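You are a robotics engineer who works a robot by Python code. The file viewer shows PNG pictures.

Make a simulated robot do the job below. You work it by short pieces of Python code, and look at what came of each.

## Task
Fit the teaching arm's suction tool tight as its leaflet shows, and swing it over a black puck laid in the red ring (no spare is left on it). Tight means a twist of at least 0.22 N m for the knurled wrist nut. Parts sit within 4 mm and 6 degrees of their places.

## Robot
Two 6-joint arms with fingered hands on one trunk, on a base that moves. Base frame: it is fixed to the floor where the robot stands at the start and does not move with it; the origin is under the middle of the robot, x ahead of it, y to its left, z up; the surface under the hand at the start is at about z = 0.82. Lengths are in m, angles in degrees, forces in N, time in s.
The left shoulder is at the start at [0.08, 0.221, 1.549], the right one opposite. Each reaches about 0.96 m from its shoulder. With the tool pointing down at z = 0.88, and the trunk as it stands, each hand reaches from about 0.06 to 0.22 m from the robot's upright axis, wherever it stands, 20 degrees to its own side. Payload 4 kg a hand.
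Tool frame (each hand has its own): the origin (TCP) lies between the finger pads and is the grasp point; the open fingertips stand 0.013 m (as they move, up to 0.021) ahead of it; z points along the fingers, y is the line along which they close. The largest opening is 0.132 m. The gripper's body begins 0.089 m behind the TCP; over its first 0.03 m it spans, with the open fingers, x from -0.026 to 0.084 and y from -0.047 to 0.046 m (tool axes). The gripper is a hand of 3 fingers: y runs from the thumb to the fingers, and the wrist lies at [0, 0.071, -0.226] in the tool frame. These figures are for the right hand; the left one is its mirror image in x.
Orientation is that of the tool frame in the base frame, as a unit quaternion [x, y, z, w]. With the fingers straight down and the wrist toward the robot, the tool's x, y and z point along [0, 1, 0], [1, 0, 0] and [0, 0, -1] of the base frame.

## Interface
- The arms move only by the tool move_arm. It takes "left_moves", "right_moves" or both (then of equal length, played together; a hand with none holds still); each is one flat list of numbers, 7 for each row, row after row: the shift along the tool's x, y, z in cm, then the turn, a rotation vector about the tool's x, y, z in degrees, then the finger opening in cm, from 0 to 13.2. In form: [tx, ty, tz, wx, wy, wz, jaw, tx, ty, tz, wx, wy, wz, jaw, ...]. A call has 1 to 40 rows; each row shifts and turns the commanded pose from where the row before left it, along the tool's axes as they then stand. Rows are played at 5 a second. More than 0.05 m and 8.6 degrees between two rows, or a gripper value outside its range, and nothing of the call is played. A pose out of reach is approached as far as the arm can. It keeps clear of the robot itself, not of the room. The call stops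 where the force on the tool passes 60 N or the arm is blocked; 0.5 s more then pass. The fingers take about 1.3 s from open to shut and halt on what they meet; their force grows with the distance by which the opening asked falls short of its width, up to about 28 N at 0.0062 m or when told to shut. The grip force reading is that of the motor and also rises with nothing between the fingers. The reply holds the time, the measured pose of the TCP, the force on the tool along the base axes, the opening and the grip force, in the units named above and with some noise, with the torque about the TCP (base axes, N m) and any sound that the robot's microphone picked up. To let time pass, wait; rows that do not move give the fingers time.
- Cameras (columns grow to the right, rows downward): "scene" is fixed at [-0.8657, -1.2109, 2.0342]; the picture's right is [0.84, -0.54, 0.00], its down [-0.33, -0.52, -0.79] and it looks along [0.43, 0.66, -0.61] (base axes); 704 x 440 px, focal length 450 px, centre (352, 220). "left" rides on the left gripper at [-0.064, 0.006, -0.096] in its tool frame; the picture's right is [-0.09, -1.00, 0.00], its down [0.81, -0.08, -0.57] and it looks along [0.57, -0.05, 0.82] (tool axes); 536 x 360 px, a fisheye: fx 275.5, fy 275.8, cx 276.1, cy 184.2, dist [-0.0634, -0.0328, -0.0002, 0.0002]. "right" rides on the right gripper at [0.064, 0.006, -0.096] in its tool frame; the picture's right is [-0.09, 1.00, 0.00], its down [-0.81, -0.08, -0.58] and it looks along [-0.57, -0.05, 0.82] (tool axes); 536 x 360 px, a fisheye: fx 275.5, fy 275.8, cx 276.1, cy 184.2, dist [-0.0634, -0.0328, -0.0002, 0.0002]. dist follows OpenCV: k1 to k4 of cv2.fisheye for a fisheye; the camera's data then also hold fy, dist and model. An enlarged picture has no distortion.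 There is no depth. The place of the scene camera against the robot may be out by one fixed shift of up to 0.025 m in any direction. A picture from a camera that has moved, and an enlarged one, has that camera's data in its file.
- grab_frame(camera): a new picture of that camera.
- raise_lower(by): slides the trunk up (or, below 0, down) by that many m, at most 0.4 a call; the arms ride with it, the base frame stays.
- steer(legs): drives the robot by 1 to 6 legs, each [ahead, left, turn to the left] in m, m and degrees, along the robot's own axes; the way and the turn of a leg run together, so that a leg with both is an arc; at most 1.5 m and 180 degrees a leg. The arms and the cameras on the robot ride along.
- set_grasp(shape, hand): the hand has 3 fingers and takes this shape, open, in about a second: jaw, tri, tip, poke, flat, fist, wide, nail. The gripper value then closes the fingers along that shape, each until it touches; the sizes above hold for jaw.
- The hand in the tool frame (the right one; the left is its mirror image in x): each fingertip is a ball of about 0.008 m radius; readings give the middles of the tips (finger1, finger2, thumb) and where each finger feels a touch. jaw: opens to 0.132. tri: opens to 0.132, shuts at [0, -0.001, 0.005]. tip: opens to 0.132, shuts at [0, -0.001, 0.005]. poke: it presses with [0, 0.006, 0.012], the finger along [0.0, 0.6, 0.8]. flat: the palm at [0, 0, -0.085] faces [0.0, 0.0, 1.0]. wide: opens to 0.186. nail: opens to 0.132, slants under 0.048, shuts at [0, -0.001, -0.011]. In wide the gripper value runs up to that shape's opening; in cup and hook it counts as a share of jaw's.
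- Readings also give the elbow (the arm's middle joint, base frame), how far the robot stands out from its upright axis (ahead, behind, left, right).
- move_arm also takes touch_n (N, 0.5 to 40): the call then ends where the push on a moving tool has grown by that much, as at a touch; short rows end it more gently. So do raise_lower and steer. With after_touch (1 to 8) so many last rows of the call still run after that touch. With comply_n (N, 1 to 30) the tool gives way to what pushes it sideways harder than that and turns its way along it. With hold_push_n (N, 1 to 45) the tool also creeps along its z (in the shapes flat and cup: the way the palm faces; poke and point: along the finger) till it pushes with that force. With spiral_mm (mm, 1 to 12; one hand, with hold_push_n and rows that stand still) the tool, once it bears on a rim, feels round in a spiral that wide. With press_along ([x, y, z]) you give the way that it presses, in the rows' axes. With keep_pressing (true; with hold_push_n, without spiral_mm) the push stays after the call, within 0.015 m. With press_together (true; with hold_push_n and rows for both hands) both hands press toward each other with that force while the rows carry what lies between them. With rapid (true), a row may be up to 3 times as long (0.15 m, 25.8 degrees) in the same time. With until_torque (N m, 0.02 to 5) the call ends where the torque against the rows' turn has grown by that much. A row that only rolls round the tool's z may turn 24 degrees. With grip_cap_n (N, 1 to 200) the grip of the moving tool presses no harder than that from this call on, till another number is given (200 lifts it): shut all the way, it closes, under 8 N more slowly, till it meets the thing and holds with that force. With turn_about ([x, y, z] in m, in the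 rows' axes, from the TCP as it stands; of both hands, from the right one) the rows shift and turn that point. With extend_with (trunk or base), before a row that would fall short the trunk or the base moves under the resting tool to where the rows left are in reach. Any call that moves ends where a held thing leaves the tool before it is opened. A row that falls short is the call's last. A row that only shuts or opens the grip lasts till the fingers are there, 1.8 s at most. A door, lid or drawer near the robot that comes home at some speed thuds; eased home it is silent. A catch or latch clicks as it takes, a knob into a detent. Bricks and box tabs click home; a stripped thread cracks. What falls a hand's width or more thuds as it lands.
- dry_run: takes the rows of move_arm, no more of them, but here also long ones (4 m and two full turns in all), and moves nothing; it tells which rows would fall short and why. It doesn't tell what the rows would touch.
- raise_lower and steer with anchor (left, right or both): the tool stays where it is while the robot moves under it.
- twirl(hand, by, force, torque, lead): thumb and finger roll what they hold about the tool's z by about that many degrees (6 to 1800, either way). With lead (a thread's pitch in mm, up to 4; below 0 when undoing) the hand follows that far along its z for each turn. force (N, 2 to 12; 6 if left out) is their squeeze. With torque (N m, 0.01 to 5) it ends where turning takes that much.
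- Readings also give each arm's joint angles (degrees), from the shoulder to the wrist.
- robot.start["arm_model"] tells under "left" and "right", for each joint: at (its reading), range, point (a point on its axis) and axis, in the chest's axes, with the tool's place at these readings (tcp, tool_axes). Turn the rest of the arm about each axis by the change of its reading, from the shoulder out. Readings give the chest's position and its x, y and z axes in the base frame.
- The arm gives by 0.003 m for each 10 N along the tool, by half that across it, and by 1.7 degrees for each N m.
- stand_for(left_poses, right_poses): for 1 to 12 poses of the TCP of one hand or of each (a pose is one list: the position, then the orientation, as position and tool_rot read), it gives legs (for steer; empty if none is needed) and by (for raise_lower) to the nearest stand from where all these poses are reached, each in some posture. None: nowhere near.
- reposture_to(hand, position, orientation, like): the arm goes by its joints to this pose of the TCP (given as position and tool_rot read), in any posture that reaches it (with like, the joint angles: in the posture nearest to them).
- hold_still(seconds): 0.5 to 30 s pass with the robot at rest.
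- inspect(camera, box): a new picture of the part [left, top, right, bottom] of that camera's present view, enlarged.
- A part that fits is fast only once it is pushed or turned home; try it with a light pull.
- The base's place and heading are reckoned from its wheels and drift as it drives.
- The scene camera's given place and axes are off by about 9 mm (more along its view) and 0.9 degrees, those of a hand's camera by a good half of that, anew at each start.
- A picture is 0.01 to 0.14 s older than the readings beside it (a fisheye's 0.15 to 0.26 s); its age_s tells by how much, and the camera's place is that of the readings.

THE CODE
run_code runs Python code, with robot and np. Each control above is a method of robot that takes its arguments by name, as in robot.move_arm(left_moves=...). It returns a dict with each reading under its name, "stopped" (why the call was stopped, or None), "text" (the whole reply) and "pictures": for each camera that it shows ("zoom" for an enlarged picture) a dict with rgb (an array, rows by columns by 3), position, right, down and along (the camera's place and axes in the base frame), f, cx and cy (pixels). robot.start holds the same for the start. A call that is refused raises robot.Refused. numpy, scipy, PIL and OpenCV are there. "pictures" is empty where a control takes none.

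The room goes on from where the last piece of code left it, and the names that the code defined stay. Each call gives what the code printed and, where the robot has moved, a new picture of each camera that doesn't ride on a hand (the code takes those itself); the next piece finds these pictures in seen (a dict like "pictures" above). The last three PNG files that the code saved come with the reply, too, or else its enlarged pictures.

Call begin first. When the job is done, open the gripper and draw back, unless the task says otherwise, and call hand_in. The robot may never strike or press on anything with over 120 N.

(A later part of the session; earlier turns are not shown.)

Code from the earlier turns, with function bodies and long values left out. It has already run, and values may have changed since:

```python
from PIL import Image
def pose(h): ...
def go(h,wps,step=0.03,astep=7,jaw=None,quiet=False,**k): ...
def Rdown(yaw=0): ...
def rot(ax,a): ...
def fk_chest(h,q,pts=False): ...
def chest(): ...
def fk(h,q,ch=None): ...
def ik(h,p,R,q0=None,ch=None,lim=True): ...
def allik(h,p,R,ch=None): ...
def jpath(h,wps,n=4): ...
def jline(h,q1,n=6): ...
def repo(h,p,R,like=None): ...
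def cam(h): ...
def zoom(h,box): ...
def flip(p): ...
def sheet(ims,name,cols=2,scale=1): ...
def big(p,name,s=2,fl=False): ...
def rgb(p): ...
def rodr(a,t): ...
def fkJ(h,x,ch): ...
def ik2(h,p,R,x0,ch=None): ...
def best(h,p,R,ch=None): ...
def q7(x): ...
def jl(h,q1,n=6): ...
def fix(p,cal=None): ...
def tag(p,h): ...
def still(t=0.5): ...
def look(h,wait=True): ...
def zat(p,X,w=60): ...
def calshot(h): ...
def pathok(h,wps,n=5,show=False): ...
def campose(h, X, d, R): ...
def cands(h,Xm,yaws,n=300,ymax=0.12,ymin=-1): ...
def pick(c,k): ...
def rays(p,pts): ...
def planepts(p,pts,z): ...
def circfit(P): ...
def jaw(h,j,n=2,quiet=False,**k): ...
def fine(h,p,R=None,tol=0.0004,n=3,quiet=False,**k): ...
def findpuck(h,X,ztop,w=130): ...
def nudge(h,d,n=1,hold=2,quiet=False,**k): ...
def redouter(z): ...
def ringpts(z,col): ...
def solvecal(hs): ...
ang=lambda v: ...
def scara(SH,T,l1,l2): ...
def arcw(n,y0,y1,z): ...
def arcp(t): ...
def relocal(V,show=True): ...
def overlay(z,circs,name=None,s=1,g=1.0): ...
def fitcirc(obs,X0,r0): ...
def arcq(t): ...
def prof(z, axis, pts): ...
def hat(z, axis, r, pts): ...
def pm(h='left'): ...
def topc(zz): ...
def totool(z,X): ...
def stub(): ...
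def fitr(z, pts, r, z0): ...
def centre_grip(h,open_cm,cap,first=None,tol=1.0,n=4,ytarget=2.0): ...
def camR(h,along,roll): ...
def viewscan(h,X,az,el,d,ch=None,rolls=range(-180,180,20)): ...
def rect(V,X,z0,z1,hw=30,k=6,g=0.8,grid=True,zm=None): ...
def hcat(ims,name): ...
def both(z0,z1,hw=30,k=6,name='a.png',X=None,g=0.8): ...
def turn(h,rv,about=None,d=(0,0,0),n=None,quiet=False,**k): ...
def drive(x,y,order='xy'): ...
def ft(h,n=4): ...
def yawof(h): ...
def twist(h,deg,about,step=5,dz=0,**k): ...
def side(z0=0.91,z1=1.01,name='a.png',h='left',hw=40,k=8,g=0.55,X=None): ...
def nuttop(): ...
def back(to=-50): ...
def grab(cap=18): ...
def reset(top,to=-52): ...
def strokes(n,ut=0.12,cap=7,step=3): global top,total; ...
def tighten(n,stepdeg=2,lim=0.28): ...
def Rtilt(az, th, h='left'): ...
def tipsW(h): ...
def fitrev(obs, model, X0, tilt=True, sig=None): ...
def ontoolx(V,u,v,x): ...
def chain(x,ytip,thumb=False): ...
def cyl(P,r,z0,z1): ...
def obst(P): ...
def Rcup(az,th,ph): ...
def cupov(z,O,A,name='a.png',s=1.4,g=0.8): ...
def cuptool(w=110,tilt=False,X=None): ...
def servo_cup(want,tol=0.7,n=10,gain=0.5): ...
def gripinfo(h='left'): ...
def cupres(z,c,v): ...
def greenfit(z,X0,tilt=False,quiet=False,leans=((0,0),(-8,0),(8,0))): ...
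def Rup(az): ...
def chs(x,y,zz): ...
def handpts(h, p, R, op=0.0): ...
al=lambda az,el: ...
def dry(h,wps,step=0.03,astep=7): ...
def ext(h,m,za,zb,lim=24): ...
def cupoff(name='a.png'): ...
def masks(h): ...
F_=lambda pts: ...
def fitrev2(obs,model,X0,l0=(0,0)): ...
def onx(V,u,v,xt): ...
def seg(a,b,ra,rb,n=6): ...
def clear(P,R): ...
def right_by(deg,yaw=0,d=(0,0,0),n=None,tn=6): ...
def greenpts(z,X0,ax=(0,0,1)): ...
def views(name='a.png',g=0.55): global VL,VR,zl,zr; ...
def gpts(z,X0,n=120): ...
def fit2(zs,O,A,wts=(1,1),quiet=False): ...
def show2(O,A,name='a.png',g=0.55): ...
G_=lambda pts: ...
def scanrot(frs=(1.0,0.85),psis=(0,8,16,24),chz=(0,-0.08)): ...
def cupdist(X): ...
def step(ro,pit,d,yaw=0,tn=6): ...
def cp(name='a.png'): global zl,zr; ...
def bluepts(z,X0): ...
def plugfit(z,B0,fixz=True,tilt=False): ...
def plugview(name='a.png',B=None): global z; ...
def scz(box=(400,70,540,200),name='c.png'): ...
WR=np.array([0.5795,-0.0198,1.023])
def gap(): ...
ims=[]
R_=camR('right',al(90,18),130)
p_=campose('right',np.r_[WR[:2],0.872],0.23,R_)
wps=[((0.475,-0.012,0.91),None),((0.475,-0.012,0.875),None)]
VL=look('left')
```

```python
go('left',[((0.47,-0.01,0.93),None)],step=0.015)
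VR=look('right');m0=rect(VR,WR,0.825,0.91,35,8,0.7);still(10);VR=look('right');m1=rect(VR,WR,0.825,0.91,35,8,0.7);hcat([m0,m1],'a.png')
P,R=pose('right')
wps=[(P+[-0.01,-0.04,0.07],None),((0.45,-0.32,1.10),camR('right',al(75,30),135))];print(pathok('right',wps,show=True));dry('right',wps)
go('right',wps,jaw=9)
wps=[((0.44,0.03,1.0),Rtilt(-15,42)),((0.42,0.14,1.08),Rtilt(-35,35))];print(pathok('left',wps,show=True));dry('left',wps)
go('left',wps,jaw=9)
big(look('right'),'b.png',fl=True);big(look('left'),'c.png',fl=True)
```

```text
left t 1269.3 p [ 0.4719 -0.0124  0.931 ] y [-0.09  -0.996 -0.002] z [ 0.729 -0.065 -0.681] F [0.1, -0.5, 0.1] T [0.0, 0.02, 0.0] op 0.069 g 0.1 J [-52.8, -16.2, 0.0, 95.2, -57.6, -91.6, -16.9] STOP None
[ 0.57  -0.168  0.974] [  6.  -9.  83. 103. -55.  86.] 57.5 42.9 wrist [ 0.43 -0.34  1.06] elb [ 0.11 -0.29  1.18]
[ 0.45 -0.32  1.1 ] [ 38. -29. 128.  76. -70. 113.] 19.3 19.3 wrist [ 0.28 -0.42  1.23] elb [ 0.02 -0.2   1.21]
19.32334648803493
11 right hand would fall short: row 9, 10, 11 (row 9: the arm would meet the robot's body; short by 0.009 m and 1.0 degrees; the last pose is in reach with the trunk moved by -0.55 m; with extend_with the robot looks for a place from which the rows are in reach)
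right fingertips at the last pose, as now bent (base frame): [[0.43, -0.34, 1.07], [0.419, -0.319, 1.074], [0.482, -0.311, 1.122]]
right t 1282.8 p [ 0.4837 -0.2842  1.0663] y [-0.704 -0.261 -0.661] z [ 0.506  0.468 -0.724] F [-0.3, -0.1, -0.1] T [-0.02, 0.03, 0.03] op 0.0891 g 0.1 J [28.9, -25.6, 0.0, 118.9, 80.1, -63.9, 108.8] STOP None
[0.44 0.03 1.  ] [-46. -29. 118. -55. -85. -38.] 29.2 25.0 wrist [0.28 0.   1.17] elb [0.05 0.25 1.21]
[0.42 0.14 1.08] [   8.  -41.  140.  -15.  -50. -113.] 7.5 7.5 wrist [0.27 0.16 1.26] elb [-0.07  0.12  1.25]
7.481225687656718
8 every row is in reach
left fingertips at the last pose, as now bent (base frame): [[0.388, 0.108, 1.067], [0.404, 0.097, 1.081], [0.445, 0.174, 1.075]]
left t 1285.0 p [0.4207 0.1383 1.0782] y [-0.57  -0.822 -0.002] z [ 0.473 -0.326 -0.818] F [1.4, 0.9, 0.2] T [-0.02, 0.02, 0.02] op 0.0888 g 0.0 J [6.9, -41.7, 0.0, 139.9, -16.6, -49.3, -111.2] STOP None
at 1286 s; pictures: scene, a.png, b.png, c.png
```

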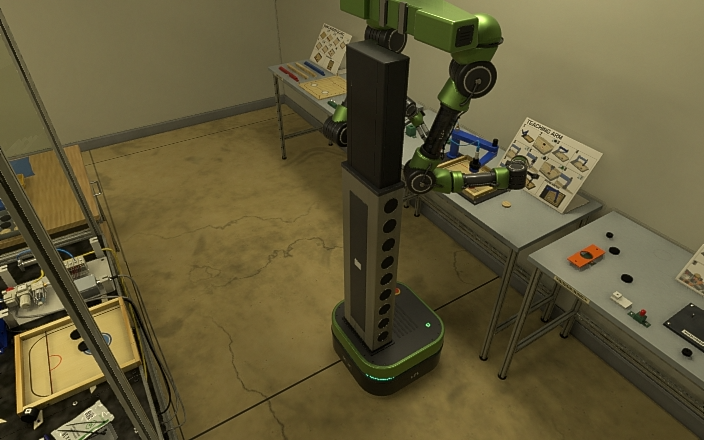

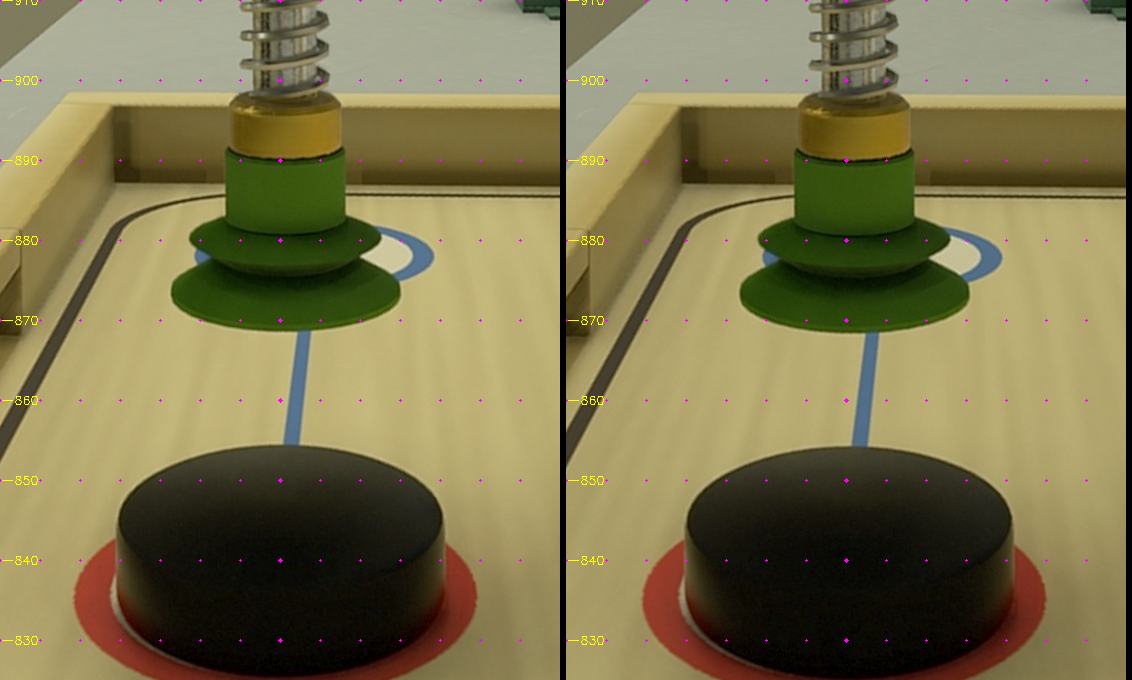

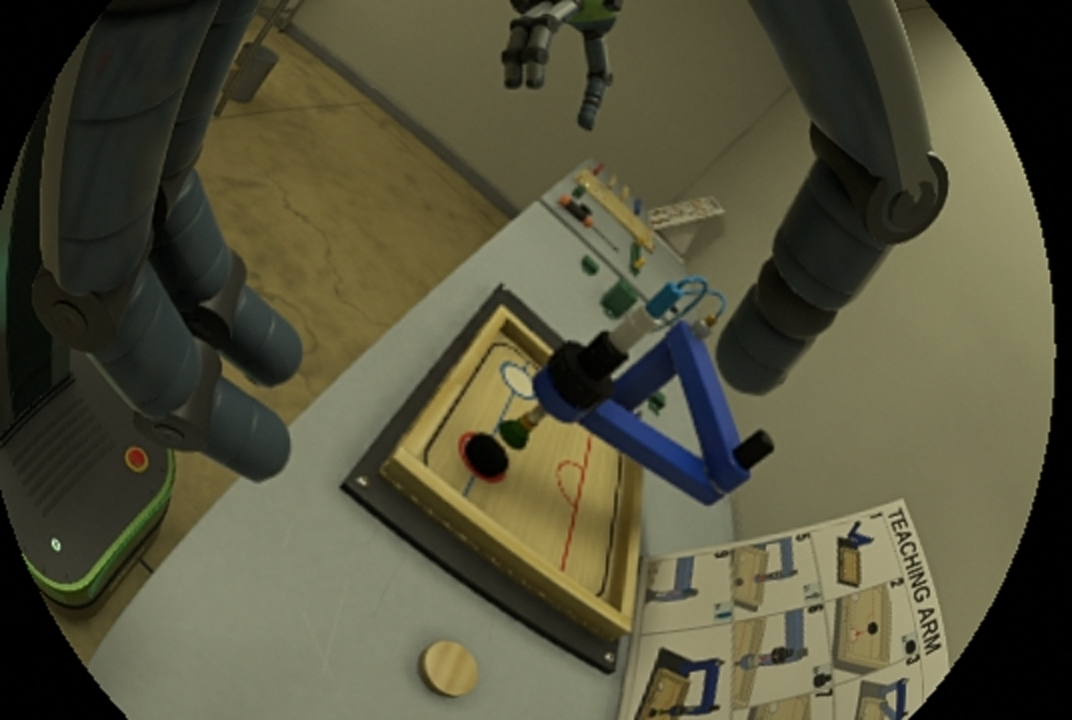

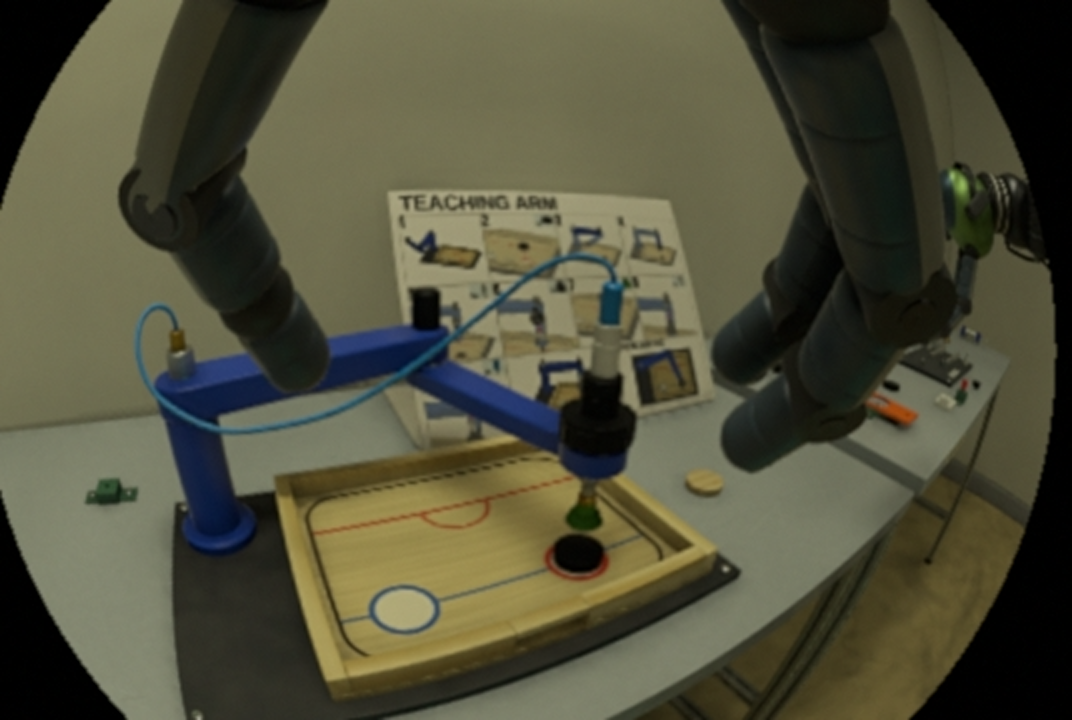

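Request:
hand_in()

```text
Handed in.
```

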